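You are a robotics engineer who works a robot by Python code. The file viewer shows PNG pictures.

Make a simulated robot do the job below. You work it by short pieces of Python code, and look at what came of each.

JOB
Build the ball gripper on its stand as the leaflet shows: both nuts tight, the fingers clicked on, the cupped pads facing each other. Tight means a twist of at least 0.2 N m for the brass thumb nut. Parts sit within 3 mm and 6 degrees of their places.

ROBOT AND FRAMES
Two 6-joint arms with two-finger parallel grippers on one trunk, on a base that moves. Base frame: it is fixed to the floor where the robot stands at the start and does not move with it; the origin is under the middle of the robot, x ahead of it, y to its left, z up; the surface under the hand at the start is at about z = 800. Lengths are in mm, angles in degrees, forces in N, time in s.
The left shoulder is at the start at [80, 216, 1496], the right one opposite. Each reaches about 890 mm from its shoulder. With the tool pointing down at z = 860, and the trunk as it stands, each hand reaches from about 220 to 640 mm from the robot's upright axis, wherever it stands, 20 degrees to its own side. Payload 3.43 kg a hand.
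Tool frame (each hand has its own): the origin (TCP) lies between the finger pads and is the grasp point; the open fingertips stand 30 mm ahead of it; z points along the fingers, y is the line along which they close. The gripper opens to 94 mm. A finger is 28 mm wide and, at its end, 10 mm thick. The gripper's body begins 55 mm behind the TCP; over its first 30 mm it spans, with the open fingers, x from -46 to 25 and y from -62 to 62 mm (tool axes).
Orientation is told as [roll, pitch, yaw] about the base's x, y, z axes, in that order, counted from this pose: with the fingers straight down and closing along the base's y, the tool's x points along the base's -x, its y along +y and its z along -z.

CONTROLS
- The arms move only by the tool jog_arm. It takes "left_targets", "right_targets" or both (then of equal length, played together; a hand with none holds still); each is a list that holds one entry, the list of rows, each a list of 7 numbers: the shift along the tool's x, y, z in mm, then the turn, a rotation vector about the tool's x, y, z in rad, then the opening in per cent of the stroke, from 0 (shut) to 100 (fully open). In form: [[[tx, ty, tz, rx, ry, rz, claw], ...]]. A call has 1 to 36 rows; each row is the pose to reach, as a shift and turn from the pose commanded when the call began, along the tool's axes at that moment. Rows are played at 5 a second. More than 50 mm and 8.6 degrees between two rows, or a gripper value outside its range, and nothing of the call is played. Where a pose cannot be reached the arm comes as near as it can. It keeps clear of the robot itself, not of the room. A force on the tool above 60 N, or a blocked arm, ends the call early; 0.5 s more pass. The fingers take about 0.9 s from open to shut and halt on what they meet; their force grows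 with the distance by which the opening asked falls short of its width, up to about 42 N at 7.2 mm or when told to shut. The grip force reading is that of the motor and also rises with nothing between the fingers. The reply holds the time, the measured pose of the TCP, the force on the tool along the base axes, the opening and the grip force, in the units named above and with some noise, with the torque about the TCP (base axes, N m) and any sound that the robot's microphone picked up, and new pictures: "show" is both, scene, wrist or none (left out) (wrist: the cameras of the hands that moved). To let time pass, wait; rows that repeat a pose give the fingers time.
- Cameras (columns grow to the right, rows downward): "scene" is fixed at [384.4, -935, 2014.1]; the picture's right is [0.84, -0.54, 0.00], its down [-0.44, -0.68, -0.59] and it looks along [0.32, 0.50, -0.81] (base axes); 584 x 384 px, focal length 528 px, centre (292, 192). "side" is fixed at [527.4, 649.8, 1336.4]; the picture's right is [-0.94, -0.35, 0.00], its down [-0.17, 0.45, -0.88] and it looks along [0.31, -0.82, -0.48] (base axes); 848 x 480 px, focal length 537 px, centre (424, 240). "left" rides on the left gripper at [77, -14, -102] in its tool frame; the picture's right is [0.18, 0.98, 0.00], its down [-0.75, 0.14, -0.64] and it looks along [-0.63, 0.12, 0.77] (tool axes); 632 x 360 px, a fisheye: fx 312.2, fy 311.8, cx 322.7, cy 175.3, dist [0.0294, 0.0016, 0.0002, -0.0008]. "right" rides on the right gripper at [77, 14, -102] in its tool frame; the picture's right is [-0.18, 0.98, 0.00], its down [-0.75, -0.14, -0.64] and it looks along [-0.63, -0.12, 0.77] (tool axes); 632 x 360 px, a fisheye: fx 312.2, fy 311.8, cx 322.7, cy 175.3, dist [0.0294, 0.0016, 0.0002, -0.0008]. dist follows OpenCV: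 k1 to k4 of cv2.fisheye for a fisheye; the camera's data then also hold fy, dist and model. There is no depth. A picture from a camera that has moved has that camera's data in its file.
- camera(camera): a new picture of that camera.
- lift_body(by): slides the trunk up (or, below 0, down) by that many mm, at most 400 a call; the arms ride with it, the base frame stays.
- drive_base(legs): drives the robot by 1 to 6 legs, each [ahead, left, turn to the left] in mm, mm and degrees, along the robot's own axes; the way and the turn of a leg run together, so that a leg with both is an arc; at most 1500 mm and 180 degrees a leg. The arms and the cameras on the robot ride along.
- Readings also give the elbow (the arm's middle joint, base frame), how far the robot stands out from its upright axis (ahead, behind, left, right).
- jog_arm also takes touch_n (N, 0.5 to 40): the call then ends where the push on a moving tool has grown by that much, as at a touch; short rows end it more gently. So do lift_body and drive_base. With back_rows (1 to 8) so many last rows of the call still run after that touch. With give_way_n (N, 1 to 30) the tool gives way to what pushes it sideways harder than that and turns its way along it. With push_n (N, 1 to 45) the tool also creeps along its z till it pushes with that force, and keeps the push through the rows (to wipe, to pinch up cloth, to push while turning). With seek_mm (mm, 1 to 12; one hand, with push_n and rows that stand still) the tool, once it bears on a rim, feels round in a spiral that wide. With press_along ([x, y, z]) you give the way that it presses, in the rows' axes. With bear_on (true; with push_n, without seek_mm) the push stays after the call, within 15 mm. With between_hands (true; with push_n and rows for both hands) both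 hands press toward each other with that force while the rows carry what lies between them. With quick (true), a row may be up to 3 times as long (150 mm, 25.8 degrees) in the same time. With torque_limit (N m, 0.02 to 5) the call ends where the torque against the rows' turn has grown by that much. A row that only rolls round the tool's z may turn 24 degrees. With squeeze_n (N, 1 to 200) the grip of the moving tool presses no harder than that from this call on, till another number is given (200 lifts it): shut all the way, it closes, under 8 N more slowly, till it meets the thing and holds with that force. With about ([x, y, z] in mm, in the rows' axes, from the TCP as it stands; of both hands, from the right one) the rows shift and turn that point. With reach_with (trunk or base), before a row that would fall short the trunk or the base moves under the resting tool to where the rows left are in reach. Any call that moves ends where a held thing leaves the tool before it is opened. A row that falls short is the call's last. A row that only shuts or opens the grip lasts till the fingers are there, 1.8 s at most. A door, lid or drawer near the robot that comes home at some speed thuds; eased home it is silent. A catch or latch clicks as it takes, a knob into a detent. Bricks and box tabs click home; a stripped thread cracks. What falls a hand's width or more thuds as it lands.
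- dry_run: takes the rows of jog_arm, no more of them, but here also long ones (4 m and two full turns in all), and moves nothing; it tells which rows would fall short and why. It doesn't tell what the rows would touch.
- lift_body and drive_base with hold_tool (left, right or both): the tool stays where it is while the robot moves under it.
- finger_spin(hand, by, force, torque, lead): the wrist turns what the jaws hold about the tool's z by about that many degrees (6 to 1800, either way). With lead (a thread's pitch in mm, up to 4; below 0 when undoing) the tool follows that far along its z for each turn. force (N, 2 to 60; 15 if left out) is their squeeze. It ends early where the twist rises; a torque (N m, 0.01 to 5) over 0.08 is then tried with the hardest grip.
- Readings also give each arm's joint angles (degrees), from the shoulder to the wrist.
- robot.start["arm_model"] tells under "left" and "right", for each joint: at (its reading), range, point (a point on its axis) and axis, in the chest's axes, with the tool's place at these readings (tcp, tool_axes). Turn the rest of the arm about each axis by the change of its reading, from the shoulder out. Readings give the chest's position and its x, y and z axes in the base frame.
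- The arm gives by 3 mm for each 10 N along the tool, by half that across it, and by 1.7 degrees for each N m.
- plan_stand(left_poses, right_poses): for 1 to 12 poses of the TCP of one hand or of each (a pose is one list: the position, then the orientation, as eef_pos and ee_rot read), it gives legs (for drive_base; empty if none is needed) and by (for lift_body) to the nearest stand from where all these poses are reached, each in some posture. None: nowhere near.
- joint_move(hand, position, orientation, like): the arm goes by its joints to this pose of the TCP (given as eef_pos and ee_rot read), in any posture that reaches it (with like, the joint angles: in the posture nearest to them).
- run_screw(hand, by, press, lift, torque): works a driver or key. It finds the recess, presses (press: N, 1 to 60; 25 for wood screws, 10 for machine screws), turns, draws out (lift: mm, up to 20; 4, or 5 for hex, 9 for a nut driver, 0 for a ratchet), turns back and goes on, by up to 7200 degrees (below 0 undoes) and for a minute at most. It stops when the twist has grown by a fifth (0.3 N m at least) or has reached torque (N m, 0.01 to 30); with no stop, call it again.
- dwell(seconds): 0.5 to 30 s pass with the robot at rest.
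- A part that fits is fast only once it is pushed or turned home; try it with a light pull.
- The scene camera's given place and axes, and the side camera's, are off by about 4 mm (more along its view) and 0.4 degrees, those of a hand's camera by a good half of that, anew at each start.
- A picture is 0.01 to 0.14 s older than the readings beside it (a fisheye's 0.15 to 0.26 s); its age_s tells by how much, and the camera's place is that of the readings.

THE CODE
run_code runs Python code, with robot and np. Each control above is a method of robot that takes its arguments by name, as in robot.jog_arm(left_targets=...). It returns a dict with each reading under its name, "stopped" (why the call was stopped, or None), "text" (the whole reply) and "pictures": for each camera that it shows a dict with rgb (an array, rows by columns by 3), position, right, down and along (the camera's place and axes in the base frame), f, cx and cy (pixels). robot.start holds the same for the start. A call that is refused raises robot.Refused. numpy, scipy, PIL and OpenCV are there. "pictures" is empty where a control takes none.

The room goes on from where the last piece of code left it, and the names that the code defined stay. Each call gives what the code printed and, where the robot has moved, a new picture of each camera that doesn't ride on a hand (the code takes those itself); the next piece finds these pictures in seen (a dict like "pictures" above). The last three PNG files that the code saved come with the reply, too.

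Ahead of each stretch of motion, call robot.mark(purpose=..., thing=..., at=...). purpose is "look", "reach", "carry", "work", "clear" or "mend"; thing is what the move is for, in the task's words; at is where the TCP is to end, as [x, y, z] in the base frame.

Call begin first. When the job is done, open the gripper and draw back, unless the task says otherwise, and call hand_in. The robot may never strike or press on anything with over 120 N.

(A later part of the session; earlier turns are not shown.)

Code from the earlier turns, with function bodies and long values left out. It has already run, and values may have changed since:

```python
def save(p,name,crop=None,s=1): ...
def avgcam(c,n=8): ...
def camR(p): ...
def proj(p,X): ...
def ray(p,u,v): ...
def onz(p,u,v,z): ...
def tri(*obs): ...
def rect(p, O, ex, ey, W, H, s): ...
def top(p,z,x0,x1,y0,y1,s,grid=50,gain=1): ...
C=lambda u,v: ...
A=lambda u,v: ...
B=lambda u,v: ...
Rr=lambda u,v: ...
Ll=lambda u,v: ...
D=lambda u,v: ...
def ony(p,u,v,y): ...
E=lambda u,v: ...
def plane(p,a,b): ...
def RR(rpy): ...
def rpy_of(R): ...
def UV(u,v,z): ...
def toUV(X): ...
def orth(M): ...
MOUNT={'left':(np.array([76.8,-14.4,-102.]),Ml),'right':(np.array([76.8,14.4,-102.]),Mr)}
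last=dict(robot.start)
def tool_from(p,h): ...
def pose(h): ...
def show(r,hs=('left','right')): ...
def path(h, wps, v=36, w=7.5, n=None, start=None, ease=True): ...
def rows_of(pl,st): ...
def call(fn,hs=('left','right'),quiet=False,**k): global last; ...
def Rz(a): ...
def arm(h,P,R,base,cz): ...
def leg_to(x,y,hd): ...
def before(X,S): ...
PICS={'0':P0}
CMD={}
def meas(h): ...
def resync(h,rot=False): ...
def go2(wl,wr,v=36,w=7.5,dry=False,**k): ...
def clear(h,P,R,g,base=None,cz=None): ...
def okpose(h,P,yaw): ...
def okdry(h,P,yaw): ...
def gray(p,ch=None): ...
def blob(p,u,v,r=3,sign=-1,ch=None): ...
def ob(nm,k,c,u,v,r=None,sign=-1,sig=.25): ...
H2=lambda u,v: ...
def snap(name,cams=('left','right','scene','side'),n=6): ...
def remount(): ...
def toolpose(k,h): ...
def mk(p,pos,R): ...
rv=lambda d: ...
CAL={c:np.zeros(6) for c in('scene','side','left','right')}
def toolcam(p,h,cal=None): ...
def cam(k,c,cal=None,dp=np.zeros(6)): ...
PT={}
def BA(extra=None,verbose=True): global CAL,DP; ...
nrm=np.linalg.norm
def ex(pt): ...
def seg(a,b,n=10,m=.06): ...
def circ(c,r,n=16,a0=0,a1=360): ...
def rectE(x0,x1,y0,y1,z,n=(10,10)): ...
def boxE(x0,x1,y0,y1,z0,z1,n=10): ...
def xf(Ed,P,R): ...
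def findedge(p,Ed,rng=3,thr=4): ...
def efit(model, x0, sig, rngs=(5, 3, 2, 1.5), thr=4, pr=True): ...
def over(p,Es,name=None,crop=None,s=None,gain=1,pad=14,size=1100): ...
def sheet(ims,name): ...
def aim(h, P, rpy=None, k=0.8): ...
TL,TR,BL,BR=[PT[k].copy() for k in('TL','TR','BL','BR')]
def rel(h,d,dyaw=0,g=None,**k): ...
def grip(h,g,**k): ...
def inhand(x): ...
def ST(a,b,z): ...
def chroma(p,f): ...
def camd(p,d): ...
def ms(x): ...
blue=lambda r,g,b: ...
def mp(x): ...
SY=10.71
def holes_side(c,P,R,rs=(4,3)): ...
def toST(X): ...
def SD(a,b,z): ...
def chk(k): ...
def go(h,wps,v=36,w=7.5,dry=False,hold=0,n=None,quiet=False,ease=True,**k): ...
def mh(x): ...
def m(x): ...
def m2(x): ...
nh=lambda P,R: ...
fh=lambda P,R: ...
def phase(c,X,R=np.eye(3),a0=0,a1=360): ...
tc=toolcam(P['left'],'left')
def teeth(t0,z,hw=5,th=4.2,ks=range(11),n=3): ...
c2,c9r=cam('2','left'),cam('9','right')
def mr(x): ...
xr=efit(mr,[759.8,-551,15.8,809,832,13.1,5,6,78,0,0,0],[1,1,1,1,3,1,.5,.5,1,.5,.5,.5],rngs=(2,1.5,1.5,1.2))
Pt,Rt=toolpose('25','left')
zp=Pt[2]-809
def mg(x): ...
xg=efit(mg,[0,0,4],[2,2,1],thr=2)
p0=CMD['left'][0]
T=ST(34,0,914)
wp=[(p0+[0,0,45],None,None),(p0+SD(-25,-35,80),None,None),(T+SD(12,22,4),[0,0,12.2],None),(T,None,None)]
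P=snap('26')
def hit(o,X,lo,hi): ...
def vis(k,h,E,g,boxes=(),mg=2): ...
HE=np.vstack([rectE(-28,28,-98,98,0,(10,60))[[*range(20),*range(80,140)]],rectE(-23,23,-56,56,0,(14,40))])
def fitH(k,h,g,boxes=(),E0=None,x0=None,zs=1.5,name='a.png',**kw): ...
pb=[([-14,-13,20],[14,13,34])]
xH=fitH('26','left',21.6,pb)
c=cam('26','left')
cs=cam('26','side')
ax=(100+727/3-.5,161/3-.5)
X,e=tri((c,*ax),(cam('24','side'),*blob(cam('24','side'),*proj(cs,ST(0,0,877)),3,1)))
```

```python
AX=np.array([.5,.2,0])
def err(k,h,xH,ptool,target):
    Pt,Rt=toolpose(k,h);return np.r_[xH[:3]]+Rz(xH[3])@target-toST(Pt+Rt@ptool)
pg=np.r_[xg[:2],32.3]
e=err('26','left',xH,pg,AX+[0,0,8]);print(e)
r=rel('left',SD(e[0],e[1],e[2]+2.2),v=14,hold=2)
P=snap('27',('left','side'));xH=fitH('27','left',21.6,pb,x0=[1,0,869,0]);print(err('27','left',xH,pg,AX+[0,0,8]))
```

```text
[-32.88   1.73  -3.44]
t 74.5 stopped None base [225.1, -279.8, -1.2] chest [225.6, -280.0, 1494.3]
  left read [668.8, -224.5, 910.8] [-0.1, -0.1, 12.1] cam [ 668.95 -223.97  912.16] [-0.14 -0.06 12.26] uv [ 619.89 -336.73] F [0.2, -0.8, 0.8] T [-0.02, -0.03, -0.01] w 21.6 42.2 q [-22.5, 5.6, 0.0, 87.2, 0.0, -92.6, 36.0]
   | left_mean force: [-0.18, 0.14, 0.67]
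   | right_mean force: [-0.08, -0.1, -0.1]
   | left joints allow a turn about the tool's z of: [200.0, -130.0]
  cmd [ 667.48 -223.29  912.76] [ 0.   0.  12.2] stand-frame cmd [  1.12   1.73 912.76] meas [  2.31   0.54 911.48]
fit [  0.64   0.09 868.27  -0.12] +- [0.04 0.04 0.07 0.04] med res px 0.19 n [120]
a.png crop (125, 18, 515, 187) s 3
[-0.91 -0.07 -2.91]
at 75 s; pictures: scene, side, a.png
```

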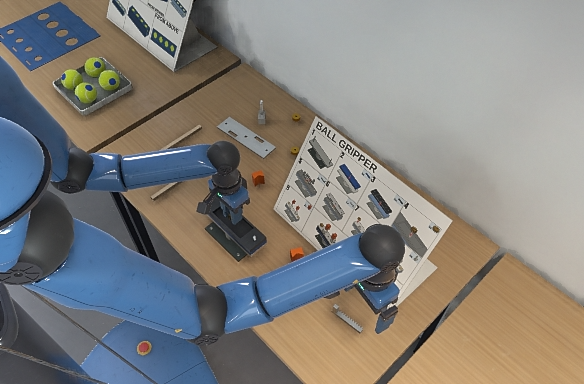

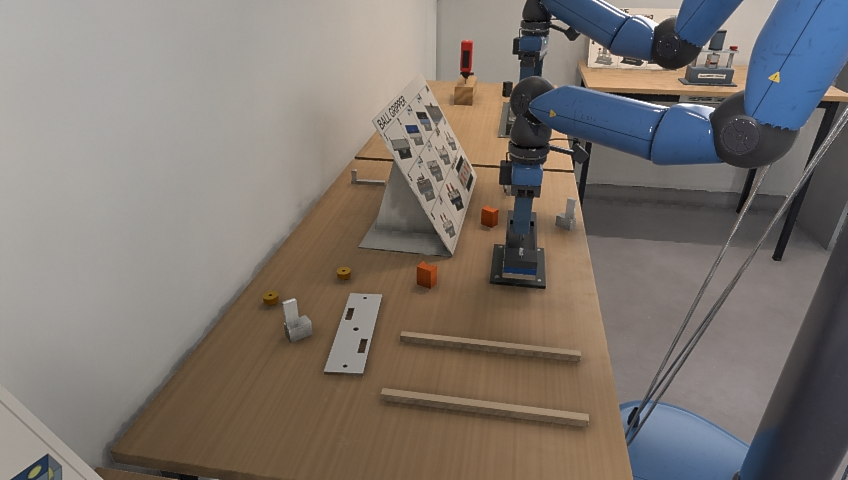

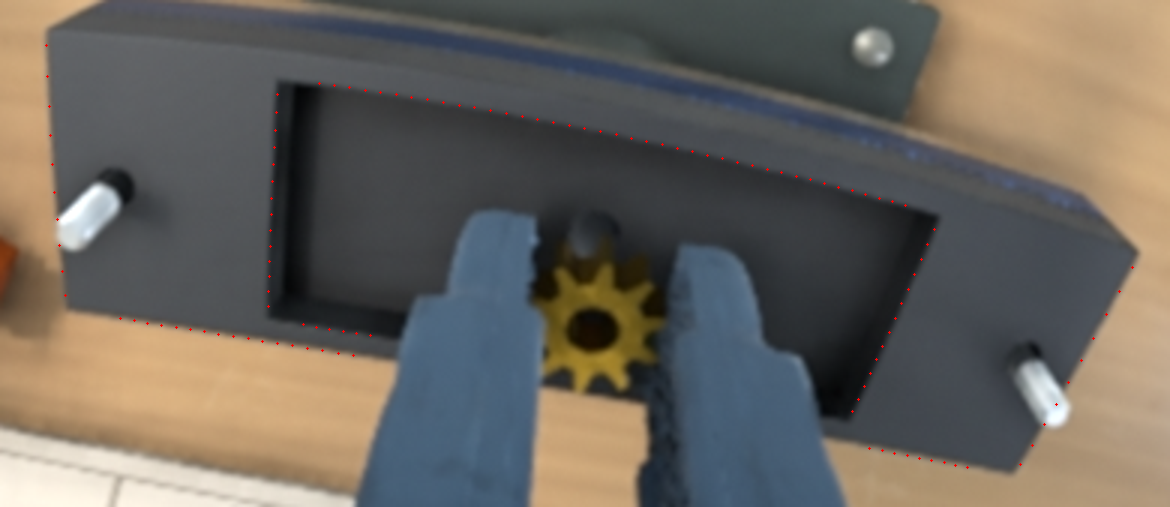

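```python
p0=CMD['left'][0]+SD(-.8,0,0)
r=go('left',[(p0-[0,0,1.5],None,None),(p0-[0,0,9],None,None)],v=1.6,touch_n=4,hold=1)
P=snap('28',('left',));xH=fitH('28','left',21.6,pb,x0=[1,0,869,0]);print(err('28','left',xH,pg,AX+[0,0,8]))
```

```text
t 75.8 stopped stopped in row 4 (left hand): the force on the tool changed by as much as was asked; the commanded pose now lies on the row's line, as far along as the tool got base [225.1, -279.8, -1.2] chest [225.8, -280.0, 1494.3]
  left read [667.1, -223.8, 910.9] [-0.1, -0.1, 12.1] cam [ 669.   -222.57  911.97] [-0.12 -0.13 12.21] uv [ 620.19 -335.36] F [0.7, 1.5, 1.1] T [0.01, -0.03, 0.02] w 21.6 42.5 q [-22.5, 5.4, 0.0, 87.4, 0.0, -92.7, 36.0]
   | left joints allow a turn about the tool's z of: [200.0, -130.0]
   | stopped in row 4 (left hand): the force on the tool changed by as much as was asked; the commanded pose now lies on the row's line, as far along as the tool got
  cmd [ 667.05 -223.37  911.73] [ 0.   0.  12.2] stand-frame cmd [  0.68   1.73 911.73] meas [  1.7    1.73 911.44]
fit [  0.61   0.61 868.22  -0.12] +- [0.04 0.04 0.06 0.04] med res px 0.18 n [120]
a.png crop (124, 19, 514, 187) s 3
[-0.35 -0.74 -2.91]
at 76 s; pictures: scene, side, a.png
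```

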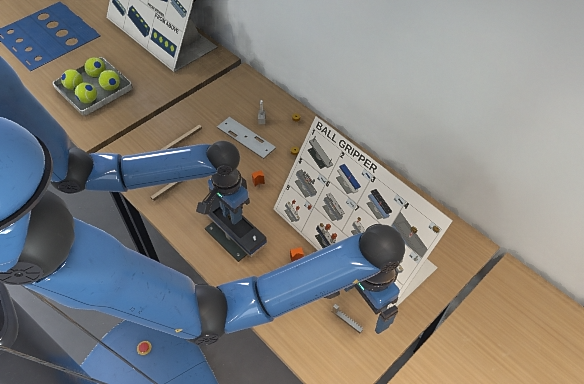

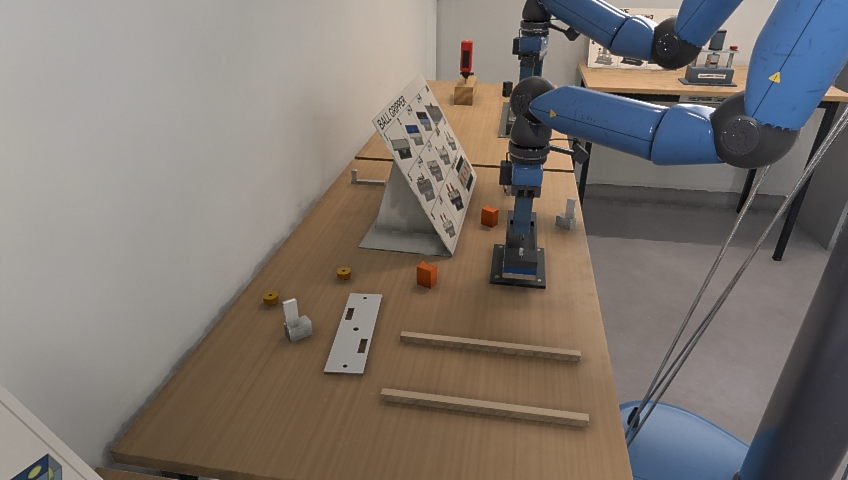

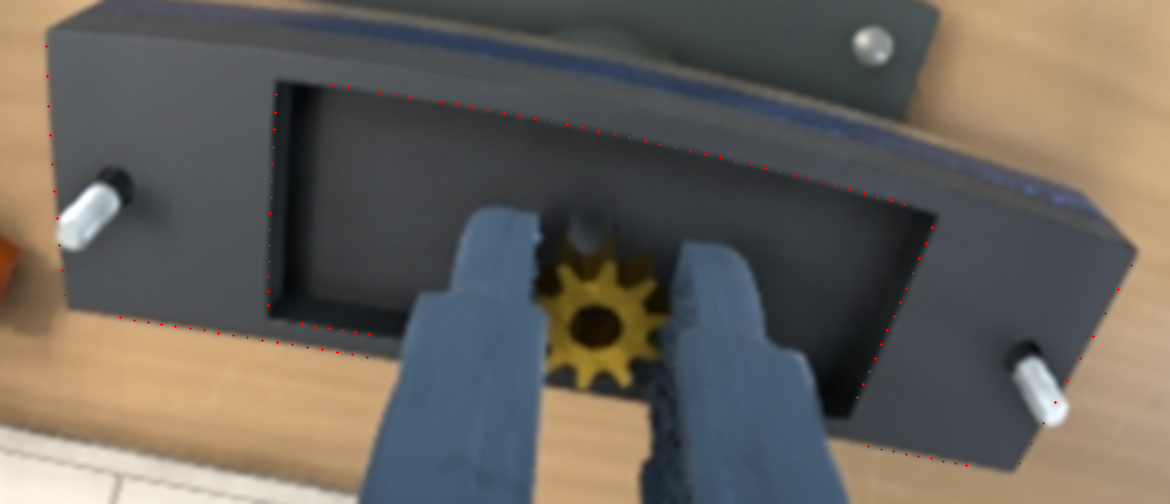

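```python
AX=np.zeros(3)
r=rel('left',SD(-.8,-1.0,1.0),n=1,hold=2,quiet=True)
P=snap('28',('left',));xH=fitH('28','left',21.6,pb,x0=[1,0,869,0],name=None);e=err('28','left',xH,pg,AX+[0,0,11]);print(e)
p0=CMD['left'][0]+SD(.7*e[0],.7*e[1],0)
r=go('left',[(p0-[0,0,.3],None,None),(p0-[0,0,7],None,None)],v=1.5,touch_n=5,hold=1)
P=snap('29',('left',));xH=fitH('29','left',21.6,pb,x0=[1,0,869,0]);print(err('29','left',xH,pg,AX+[0,0,11]))
```

```text
fit [  0.4    0.16 868.83  -0.08] +- [0.04 0.04 0.07 0.04] med res px 0.2 n [118]
[ 1.12 -0.66 -0.84]
t 78.2 stopped None base [225.0, -279.8, -1.2] chest [225.8, -280.7, 1495.3]
  left read [666.6, -225.0, 906.3] [-0.1, 0.1, 12.1] cam [ 667.89 -224.49  907.47] [-0.18  0.08 12.34] uv [ 618.76 -337.06] F [-0.7, -1.3, 0.8] T [-0.03, 0.07, 0.02] w 21.6 42.3 q [-22.6, 5.4, 0.0, 86.5, 0.1, -91.8, 36.1]
   | left joints allow a turn about the tool's z of: [200.0, -130.0]
  cmd [ 667.31 -224.81  905.73] [ 0.   0.  12.2] stand-frame cmd [  0.67   0.27 905.73] meas [  0.62   0.35 906.89]
fit [  0.99   0.23 868.48  -0.07] +- [0.04 0.04 0.06 0.04] med res px 0.19 n [124]
a.png crop (122, 25, 518, 195) s 3
[0.73 0.07 4.89]
at 78 s; pictures: scene, side, a.png
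```

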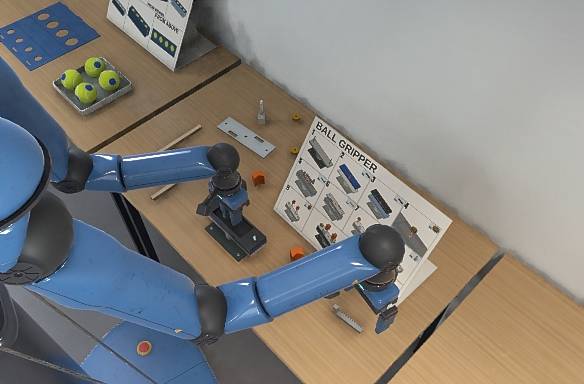

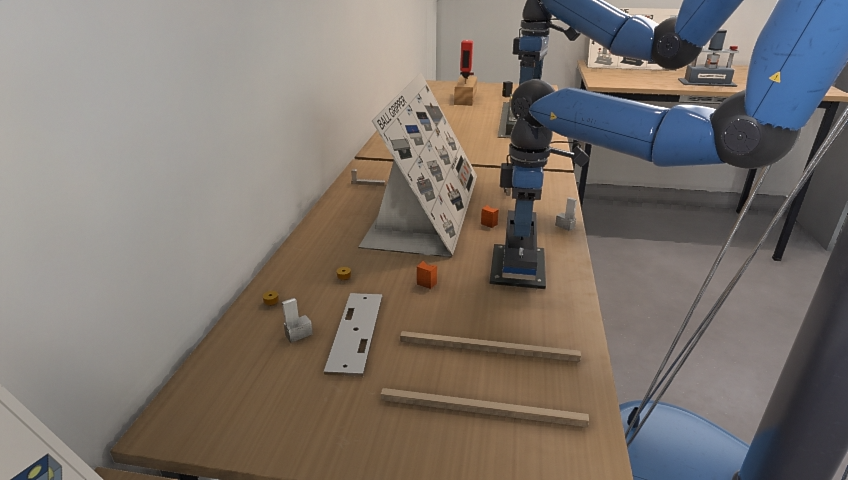

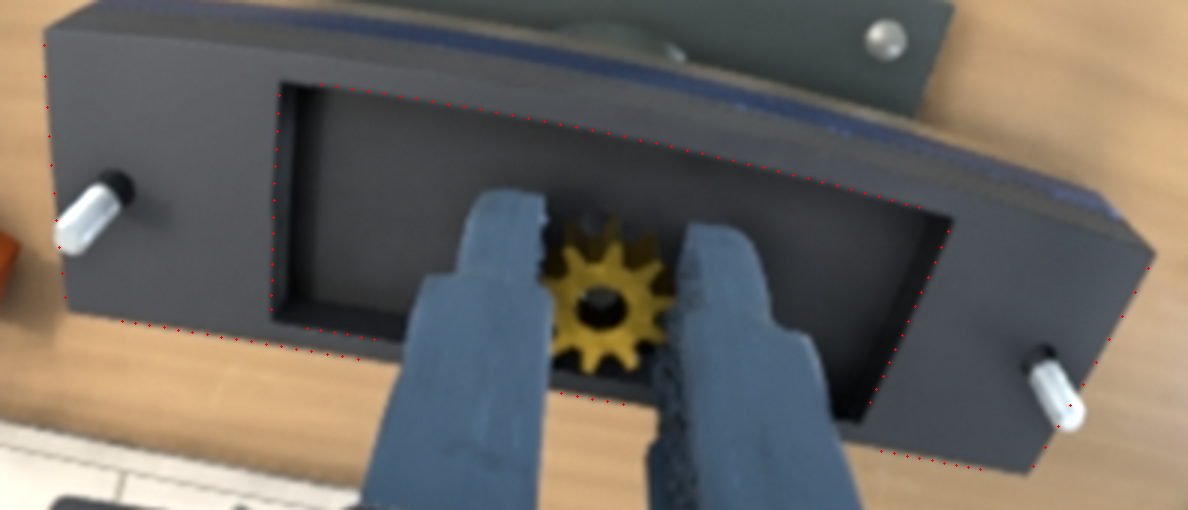

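```python
r=rel('left',SD(.3,0,-13),v=4,touch_n=8,quiet=True)
if not r['stopped']: r=rel('left',[0,0,-5],v=1.3,touch_n=4)
print(toST(meas('left')[0]))
cs=cam('0','side')
def rackE(z0=799): return [boxE(-5,5,-78,6,z0,z0+10,14),boxE(-5,5,-6,6,z0+10,z0+34.6,5)]
def m3(x):
    E=np.vstack([seg([-5,-76,799],[-5,4,799],20),seg([-5,-76,809],[-5,-8,809],20),seg([-5,6,801],[-5,6,832],10),seg([5,-6,815],[5,-6,832],8),seg([5,-5,833.6],[5,5,833.6],5)])
    return [(cs,xf(E,np.r_[x[:2],0],Rz(x[2])))]
a=onz(cs,*B(107,168)[1:],799);b_=onz(cs,*B(272,175)[1:],799);print(a,b_)
an=np.degrees(np.arctan2(*(a-b_)[[1,0]]))-90
x2r=efit(m3,[*(a-Rz(an)@[-5,6,0])[:2],an],[3,5,4],rngs=(1.5,1.2,1.2),thr=2);print(toUV(np.r_[x2r[:2],0]))
sheet([over(cs,[xf(E,np.r_[x2r[:2],0],Rz(x2r[2])) for E in rackE()],gain=1.6,size=800),over(cs,m3(x2r)[0][1],gain=1.6,size=800)],'a.png')
```

```text
t 81.0 stopped stopped in row 4 (left hand): the force on the tool changed by as much as was asked; the commanded pose now lies on the row's line, as far along as the tool got base [225.1, -279.8, -1.2] chest [226.1, -280.4, 1495.3]
  left read [667.0, -223.4, 892.5] [-0.1, 0.1, 12.1] cam [ 667.97 -224.18  893.27] [-0.16 -0.07 12.28] uv [ 618.89 -336.77] F [0.2, 0.9, 0.5] T [0.05, 0.01, 0.02] w 21.6 42.3 q [-22.7, 5.7, 0.0, 83.6, 0.0, -89.2, 36.2]
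   | left joints allow a turn about the tool's z of: [200.0, -130.0]
   | stopped in row 4 (left hand): the force on the tool changed by as much as was asked; the commanded pose now lies on the row's line, as far along as the tool got
  cmd [ 667.6  -224.76  892.73] [ 0.   0.  12.2] stand-frame cmd [  0.97   0.27 892.73] meas [  1.03   1.24 892.89]
[  1.03   1.24 892.89]
[1148.26 -470.66  799.  ] [1065.92 -492.29  799.  ]
fit [1140.38 -472.41  -76.02] +- [0.51 0.7  0.98] med res px 0.23 n [63]
[1041.02 -663.26    0.  ]
at 81 s; pictures: scene, side, a.png
```

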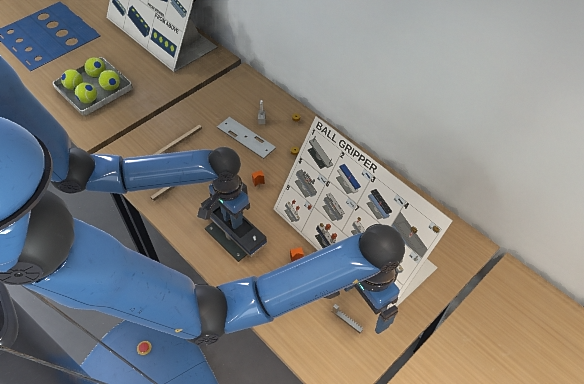

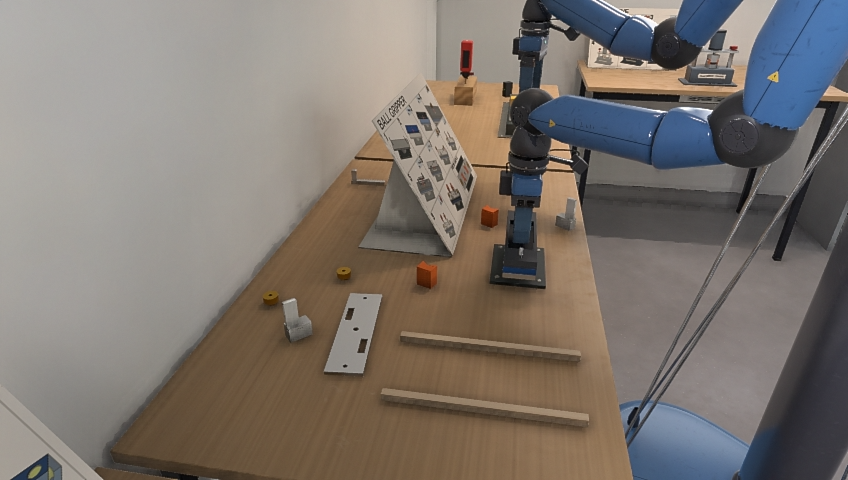

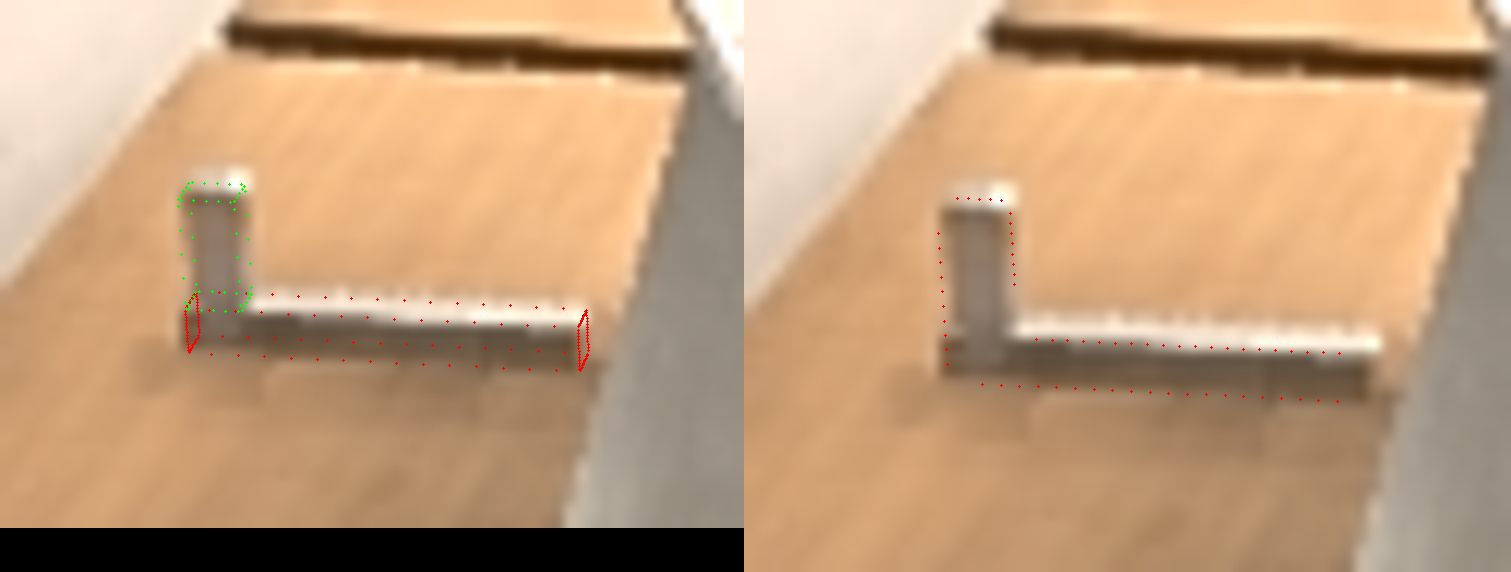

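```python
r=rel('left',[0,0,-2.8],n=3,hold=2)
P=snap('30',('left',));xH=fitH('30','left',21.6,pb,x0=[1,0,869,0]);print(err('30','left',xH,pg,AX+[0,0,-10.4]))
```

```text
t 82.1 stopped None base [225.0, -279.8, -1.2] chest [225.4, -280.3, 1495.4]
  left read [667.0, -223.4, 892.5] [-0.1, 0.1, 12.1] cam [ 668.05 -224.17  893.17] [-0.15 -0.06 12.28] uv [ 618.98 -336.77] F [-1.1, 0.5, 6.3] T [0.05, 0.09, 0.02] w 21.6 41.9 q [-22.7, 5.8, 0.0, 83.4, 0.0, -89.2, 36.2]
   | left_mean force: [-0.71, 1.32, 5.61]
   | right_mean force: [-0.53, 0.28, 0.05]
   | left joints allow a turn about the tool's z of: [200.0, -130.0]
  cmd [ 667.6  -224.76  889.93] [ 0.   0.  12.2] stand-frame cmd [  0.97   0.27 889.93] meas [  1.08   1.24 892.83]
fit [  1.53   1.49 868.51  -0.1 ] +- [0.04 0.04 0.06 0.04] med res px 0.25 n [131]
a.png crop (107, 35, 530, 210) s 3
[ 0.78  0.44 -2.42]
at 82 s; pictures: scene, side, a.png
```

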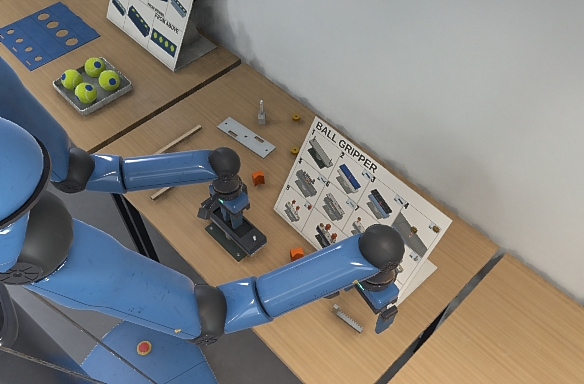

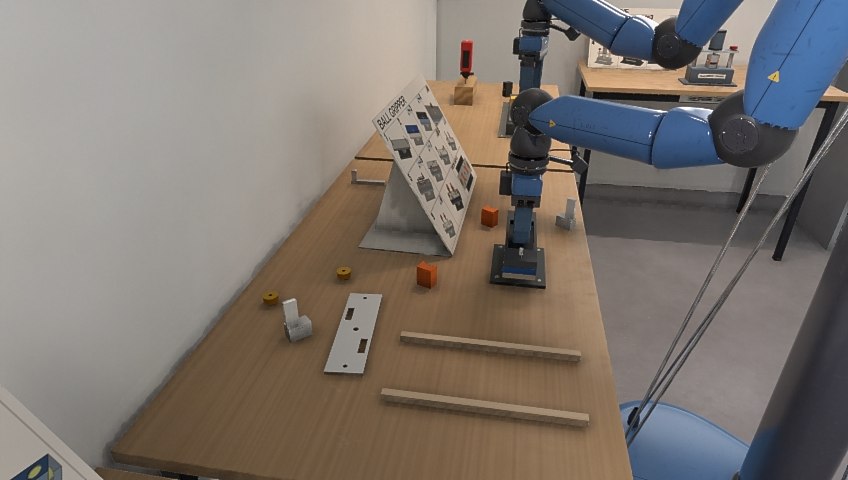

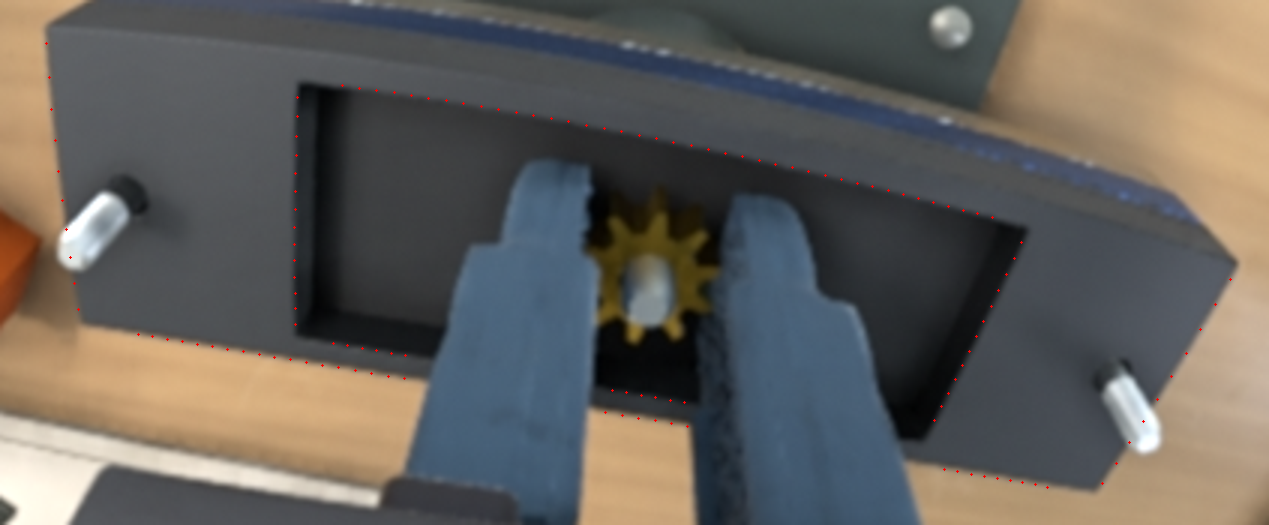

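```python
robot.mark(purpose='clear',thing='pinion',at=[668,-225,930])
r=rel('left',[0,0,2],g=31,n=1,hold=2,quiet=True)
b=last['robot x, y, heading'];RB=lambda x,y,z:np.array([b[0],b[1],0])+Rz(b[2])@[x,y,z]
G1=np.array([760.0,-551.8,846])
robot.mark(purpose='reach',thing='first rack',at=G1.round().tolist())
p0=CMD['left'][0]
wl=[(p0+[0,0,45],None,None),(p0+SD(0,40,75),None,None),(RB(380,370,1000),[0,0,60],30)]
wr=[(G1+[-10,-25,110],[0,0,80],40),(G1+[0,0,45],[0,0,106.8],28),(G1+[0,0,26],None,None)]
a,b2=go2(wl,wr,dry=True);print([min(list(clear('right',*x).values())[:4]) for x in b2])
r=go2(wl,wr)
P=snap('31');c=cam('31','right')
over(c,[xf(E,[760,-551.8,0],Rz(16.8)) for E in rackE()],'a.png',crop=(0,0,632,360),s=2)
```

```text
17 every row is in reach
[190, 191, 184, 172, 161, 151, 143, 136, 130, 125, 121, 116, 108, 98, 88, 75, 68]
t 86.9 stopped None base [225.1, -279.8, -1.2] chest [226.3, -280.5, 1494.8]
  left read [611.9, 82.2, 999.8] [0.1, -0.1, 60.0] cam [ 612.91   82.56 1001.03] [ 0.17  0.02 60.04] uv [617.94 -25.13] F [0.0, -0.5, -0.4] T [0.03, 0.01, 0.01] w 30.5 0.0 q [27.3, -1.8, 0.0, 111.7, -0.1, -110.0, 33.8]
  right read [759.9, -551.1, 871.4] [0.2, -0.2, 107.0] cam [ 758.84 -550.28  871.97] [  0.22  -0.   107.05] uv [ 651.75 -673.69] F [0.4, 0.1, 0.8] T [0.0, -0.01, 0.01] w 27.3 0.1 q [5.4, 19.4, 0.0, 61.0, 0.0, -80.6, -113.6]
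   | left joints allow a turn about the tool's z of: [200.0, -130.0]
   | right joints allow a turn about the tool's z of: [280.0, -50.0]
a.png crop (0, 0, 632, 360) s 2
at 87 s; pictures: scene, side, a.png
```

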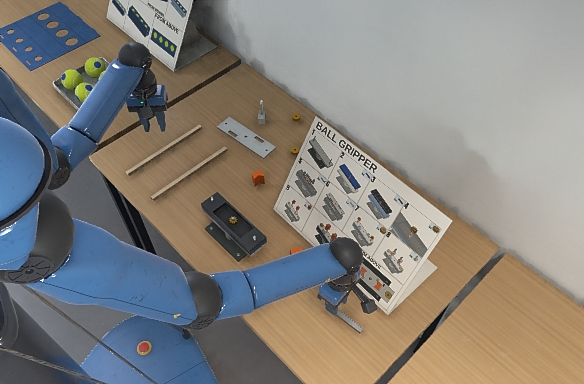

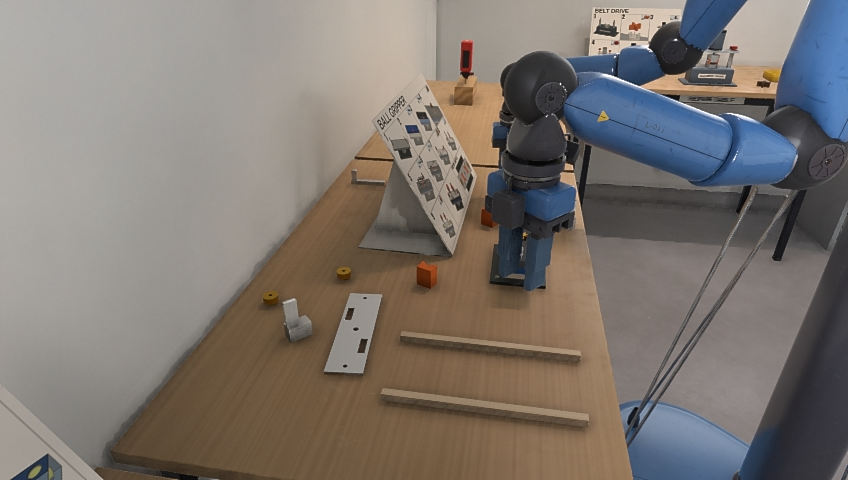

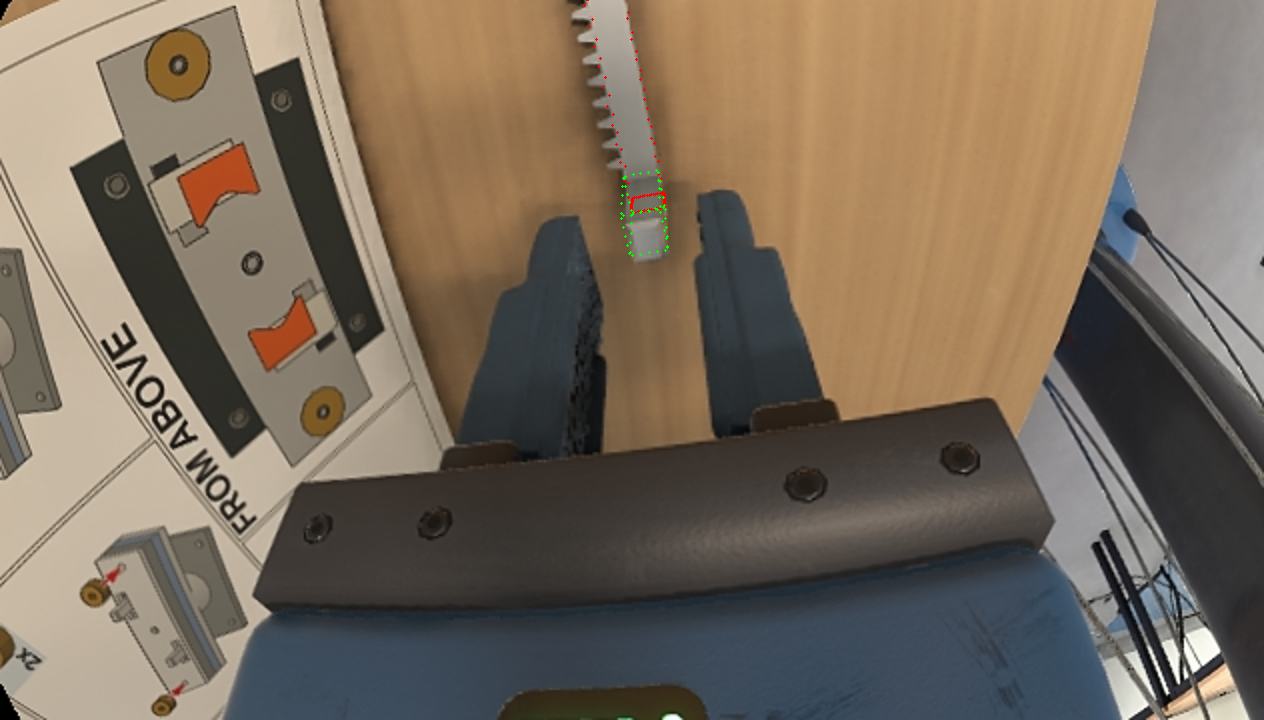

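```python
lex=(TR-TL+BR-BL);lex/=nrm(lex);ley=(BL-TL+BR-TR);ley-=lex*(ley@lex);ley/=nrm(ley)
save(rect(c,PT['fc']-72*lex-38*ley,lex,ley,144,76,10),'a.png')
robot.mark(purpose='reach',thing='first rack',at=G1.round().tolist())
r=rel('right',[.8,0,-26],-.2,v=12,quiet=True)
r=grip('right',0)
P=snap('32',('right',));save(P['right'],'b.png',(260,0,390,180),7)
```

```text
t 88.9 stopped None base [225.1, -279.8, -1.2] chest [226.7, -280.3, 1494.8]
  right read [761.0, -552.3, 846.1] [0.2, -0.1, 106.4] cam [ 760.11 -551.01  847.08] [  0.17  -0.15 106.48] uv [ 652.88 -674.63] F [0.0, -0.2, -0.5] T [0.01, -0.03, -0.05] w 8.3 42.5 q [5.5, 21.7, 0.0, 52.7, 0.0, -74.6, -113.1]
   | left_mean force: [0.1, 0.14, 0.23]
   | right_mean force: [-0.06, -0.09, 0.14]
   | right joints allow a turn about the tool's z of: [280.0, -50.0]
  cmd [ 760.8 -551.8  846. ] [  0.    0.  106.6] stand-frame cmd [  31.77 -338.4   846.  ] meas [  31.55 -338.21  846.59]
at 89 s; pictures: scene, side, a.png, b.png
```

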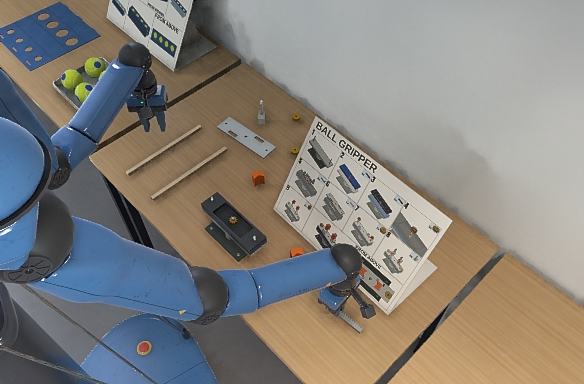

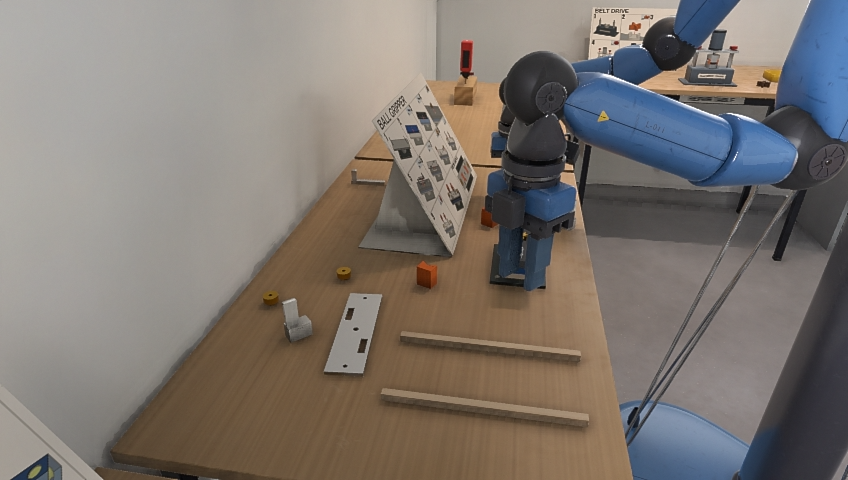

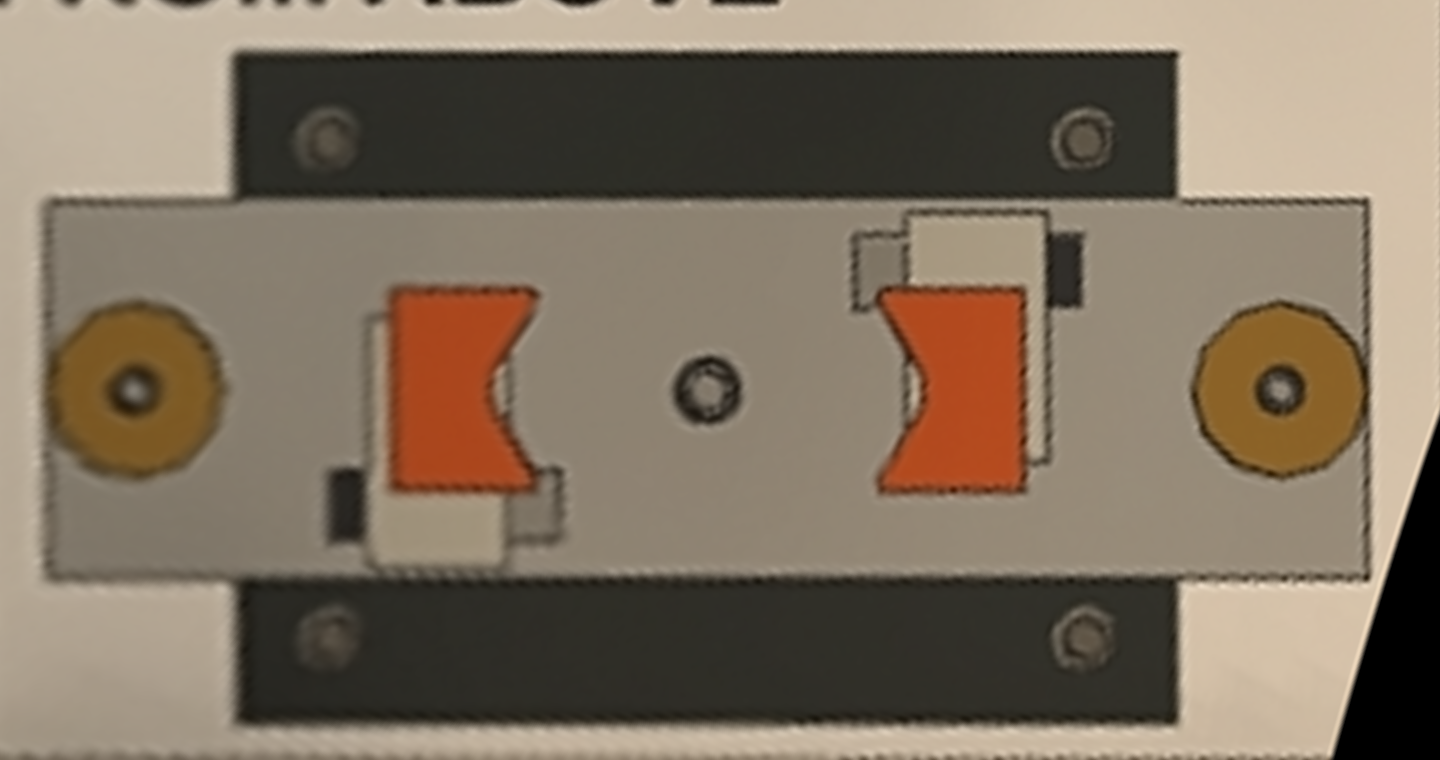

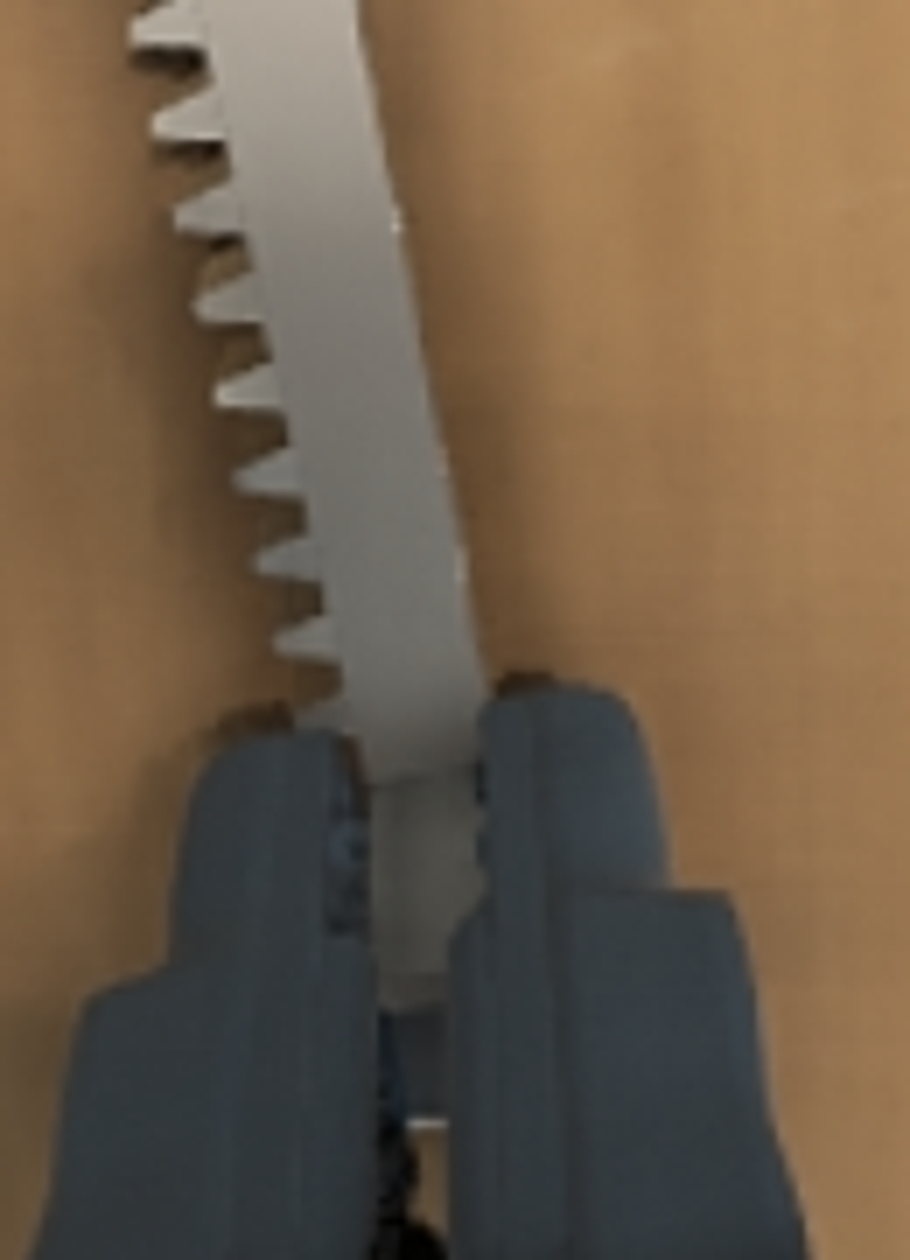

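```python
RRK=RR([0,0,90]).T
def inrack(x): return np.array(x[:3]),rv(x[3:6])@RRK
def teeth(t0,z,hw=4.75,th=4.2,ks=range(11),n=3,wr=1.9,wt=.55):
    return np.vstack([seg([hw,-(t0+k*2*np.pi)+s*wr,z],[hw+th,-(t0+k*2*np.pi)+s*wt,z],n,.25) for k in ks for s in(-1,1)])
def fitrack(k,h,x0,name='a.png',zs=.5,ps=.2):
    tc=toolcam(PICS[k][h],h)
    def f(x):
        hw=x[6];E=np.vstack([teeth(12.03,0,hw,ks=range(1,8),wr=x[7]+1.35,wt=x[7]),seg([-hw,-16,0],[-hw,-58,0],25)]+[seg([hw,-(15.17+k*2*np.pi)-.5,0],[hw,-(15.17+k*2*np.pi)+.5,0],2) for k in range(1,7)])
        return [(tc,xf(E,*inrack(x)))]
    x=efit(f,x0,[2,1,zs,.1,ps,1.5,.4,.4],rngs=(3,2,1.5,1.5))
    if name: over(tc,[f(x)[0][1],xf(seg([-5,-6,0],[5,-6,0]),*inrack(x))],name,gain=1.3,size=900)
    return x
Pt,Rt=toolpose('32','right');ZPICK=Pt[2]
xk=fitrack('32','right',[0,0,Pt[2]-808.5,0,0,0,4.75,.55]);pk,Rk=inrack(xk)
robot.mark(purpose='carry',thing='first rack',at=ST(-17,40,908).round().tolist())
p0=CMD['right'][0];T=ST(-16.6,40.6,924)
wp=[(p0+[0,0,40],None,None),(p0+SD(-25,40,95),None,None),(T+SD(0,-50,26),[0,0,90+SY-.1+xk[5]],None),(T+[0,0,20],None,None),(T,None,None)]
go('right',wp,v=30,dry=True)
r=go('right',wp,v=30,hold=2)
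P=snap('33',('right','side','scene'));c=cam('33','right')
over(c,[xf(HE,ST(0,0,868.5),Rz(SY)),circ(ST(0,0,868.5),12,30)],'b.png',crop=(170,0,450,230),s=5,gain=1.3)
```

```text
fit [-1.83 -0.25 39.01 -0.   -0.01  0.81  4.96  0.6 ] +- [0.1  0.11 0.31 0.1  0.2  0.15 0.03 0.03] med res px 0.13 n [79]
a.png crop (269, 0, 343, 125) s 7
17 every row is in reach
t 92.8 stopped None base [225.1, -279.8, -1.2] chest [226.6, -280.6, 1494.8]
  right read [642.0, -188.6, 923.0] [-0.1, -0.2, 101.6] cam [ 641.22 -189.25  923.56] [ -0.11  -0.16 101.46] uv [ 598.61 -297.72] F [-0.9, -0.4, -1.4] T [0.06, -0.01, -0.02] w 8.3 41.9 q [-43.2, 16.9, 0.0, 74.1, 0.1, -90.8, -59.5]
   | left_mean force: [0.01, -0.1, 0.16]
   | right_mean force: [0.17, 0.23, -0.71]
   | right joints allow a turn about the tool's z of: [230.0, -110.0]
  cmd [ 642.84 -188.39  924.  ] [  0.     0.   101.42] stand-frame cmd [-16.6  40.6 924. ] meas [-17.91  40.31 923.28]
b.png crop (170, 0, 450, 230) s 5
at 93 s; pictures: scene, side, a.png, b.png
```

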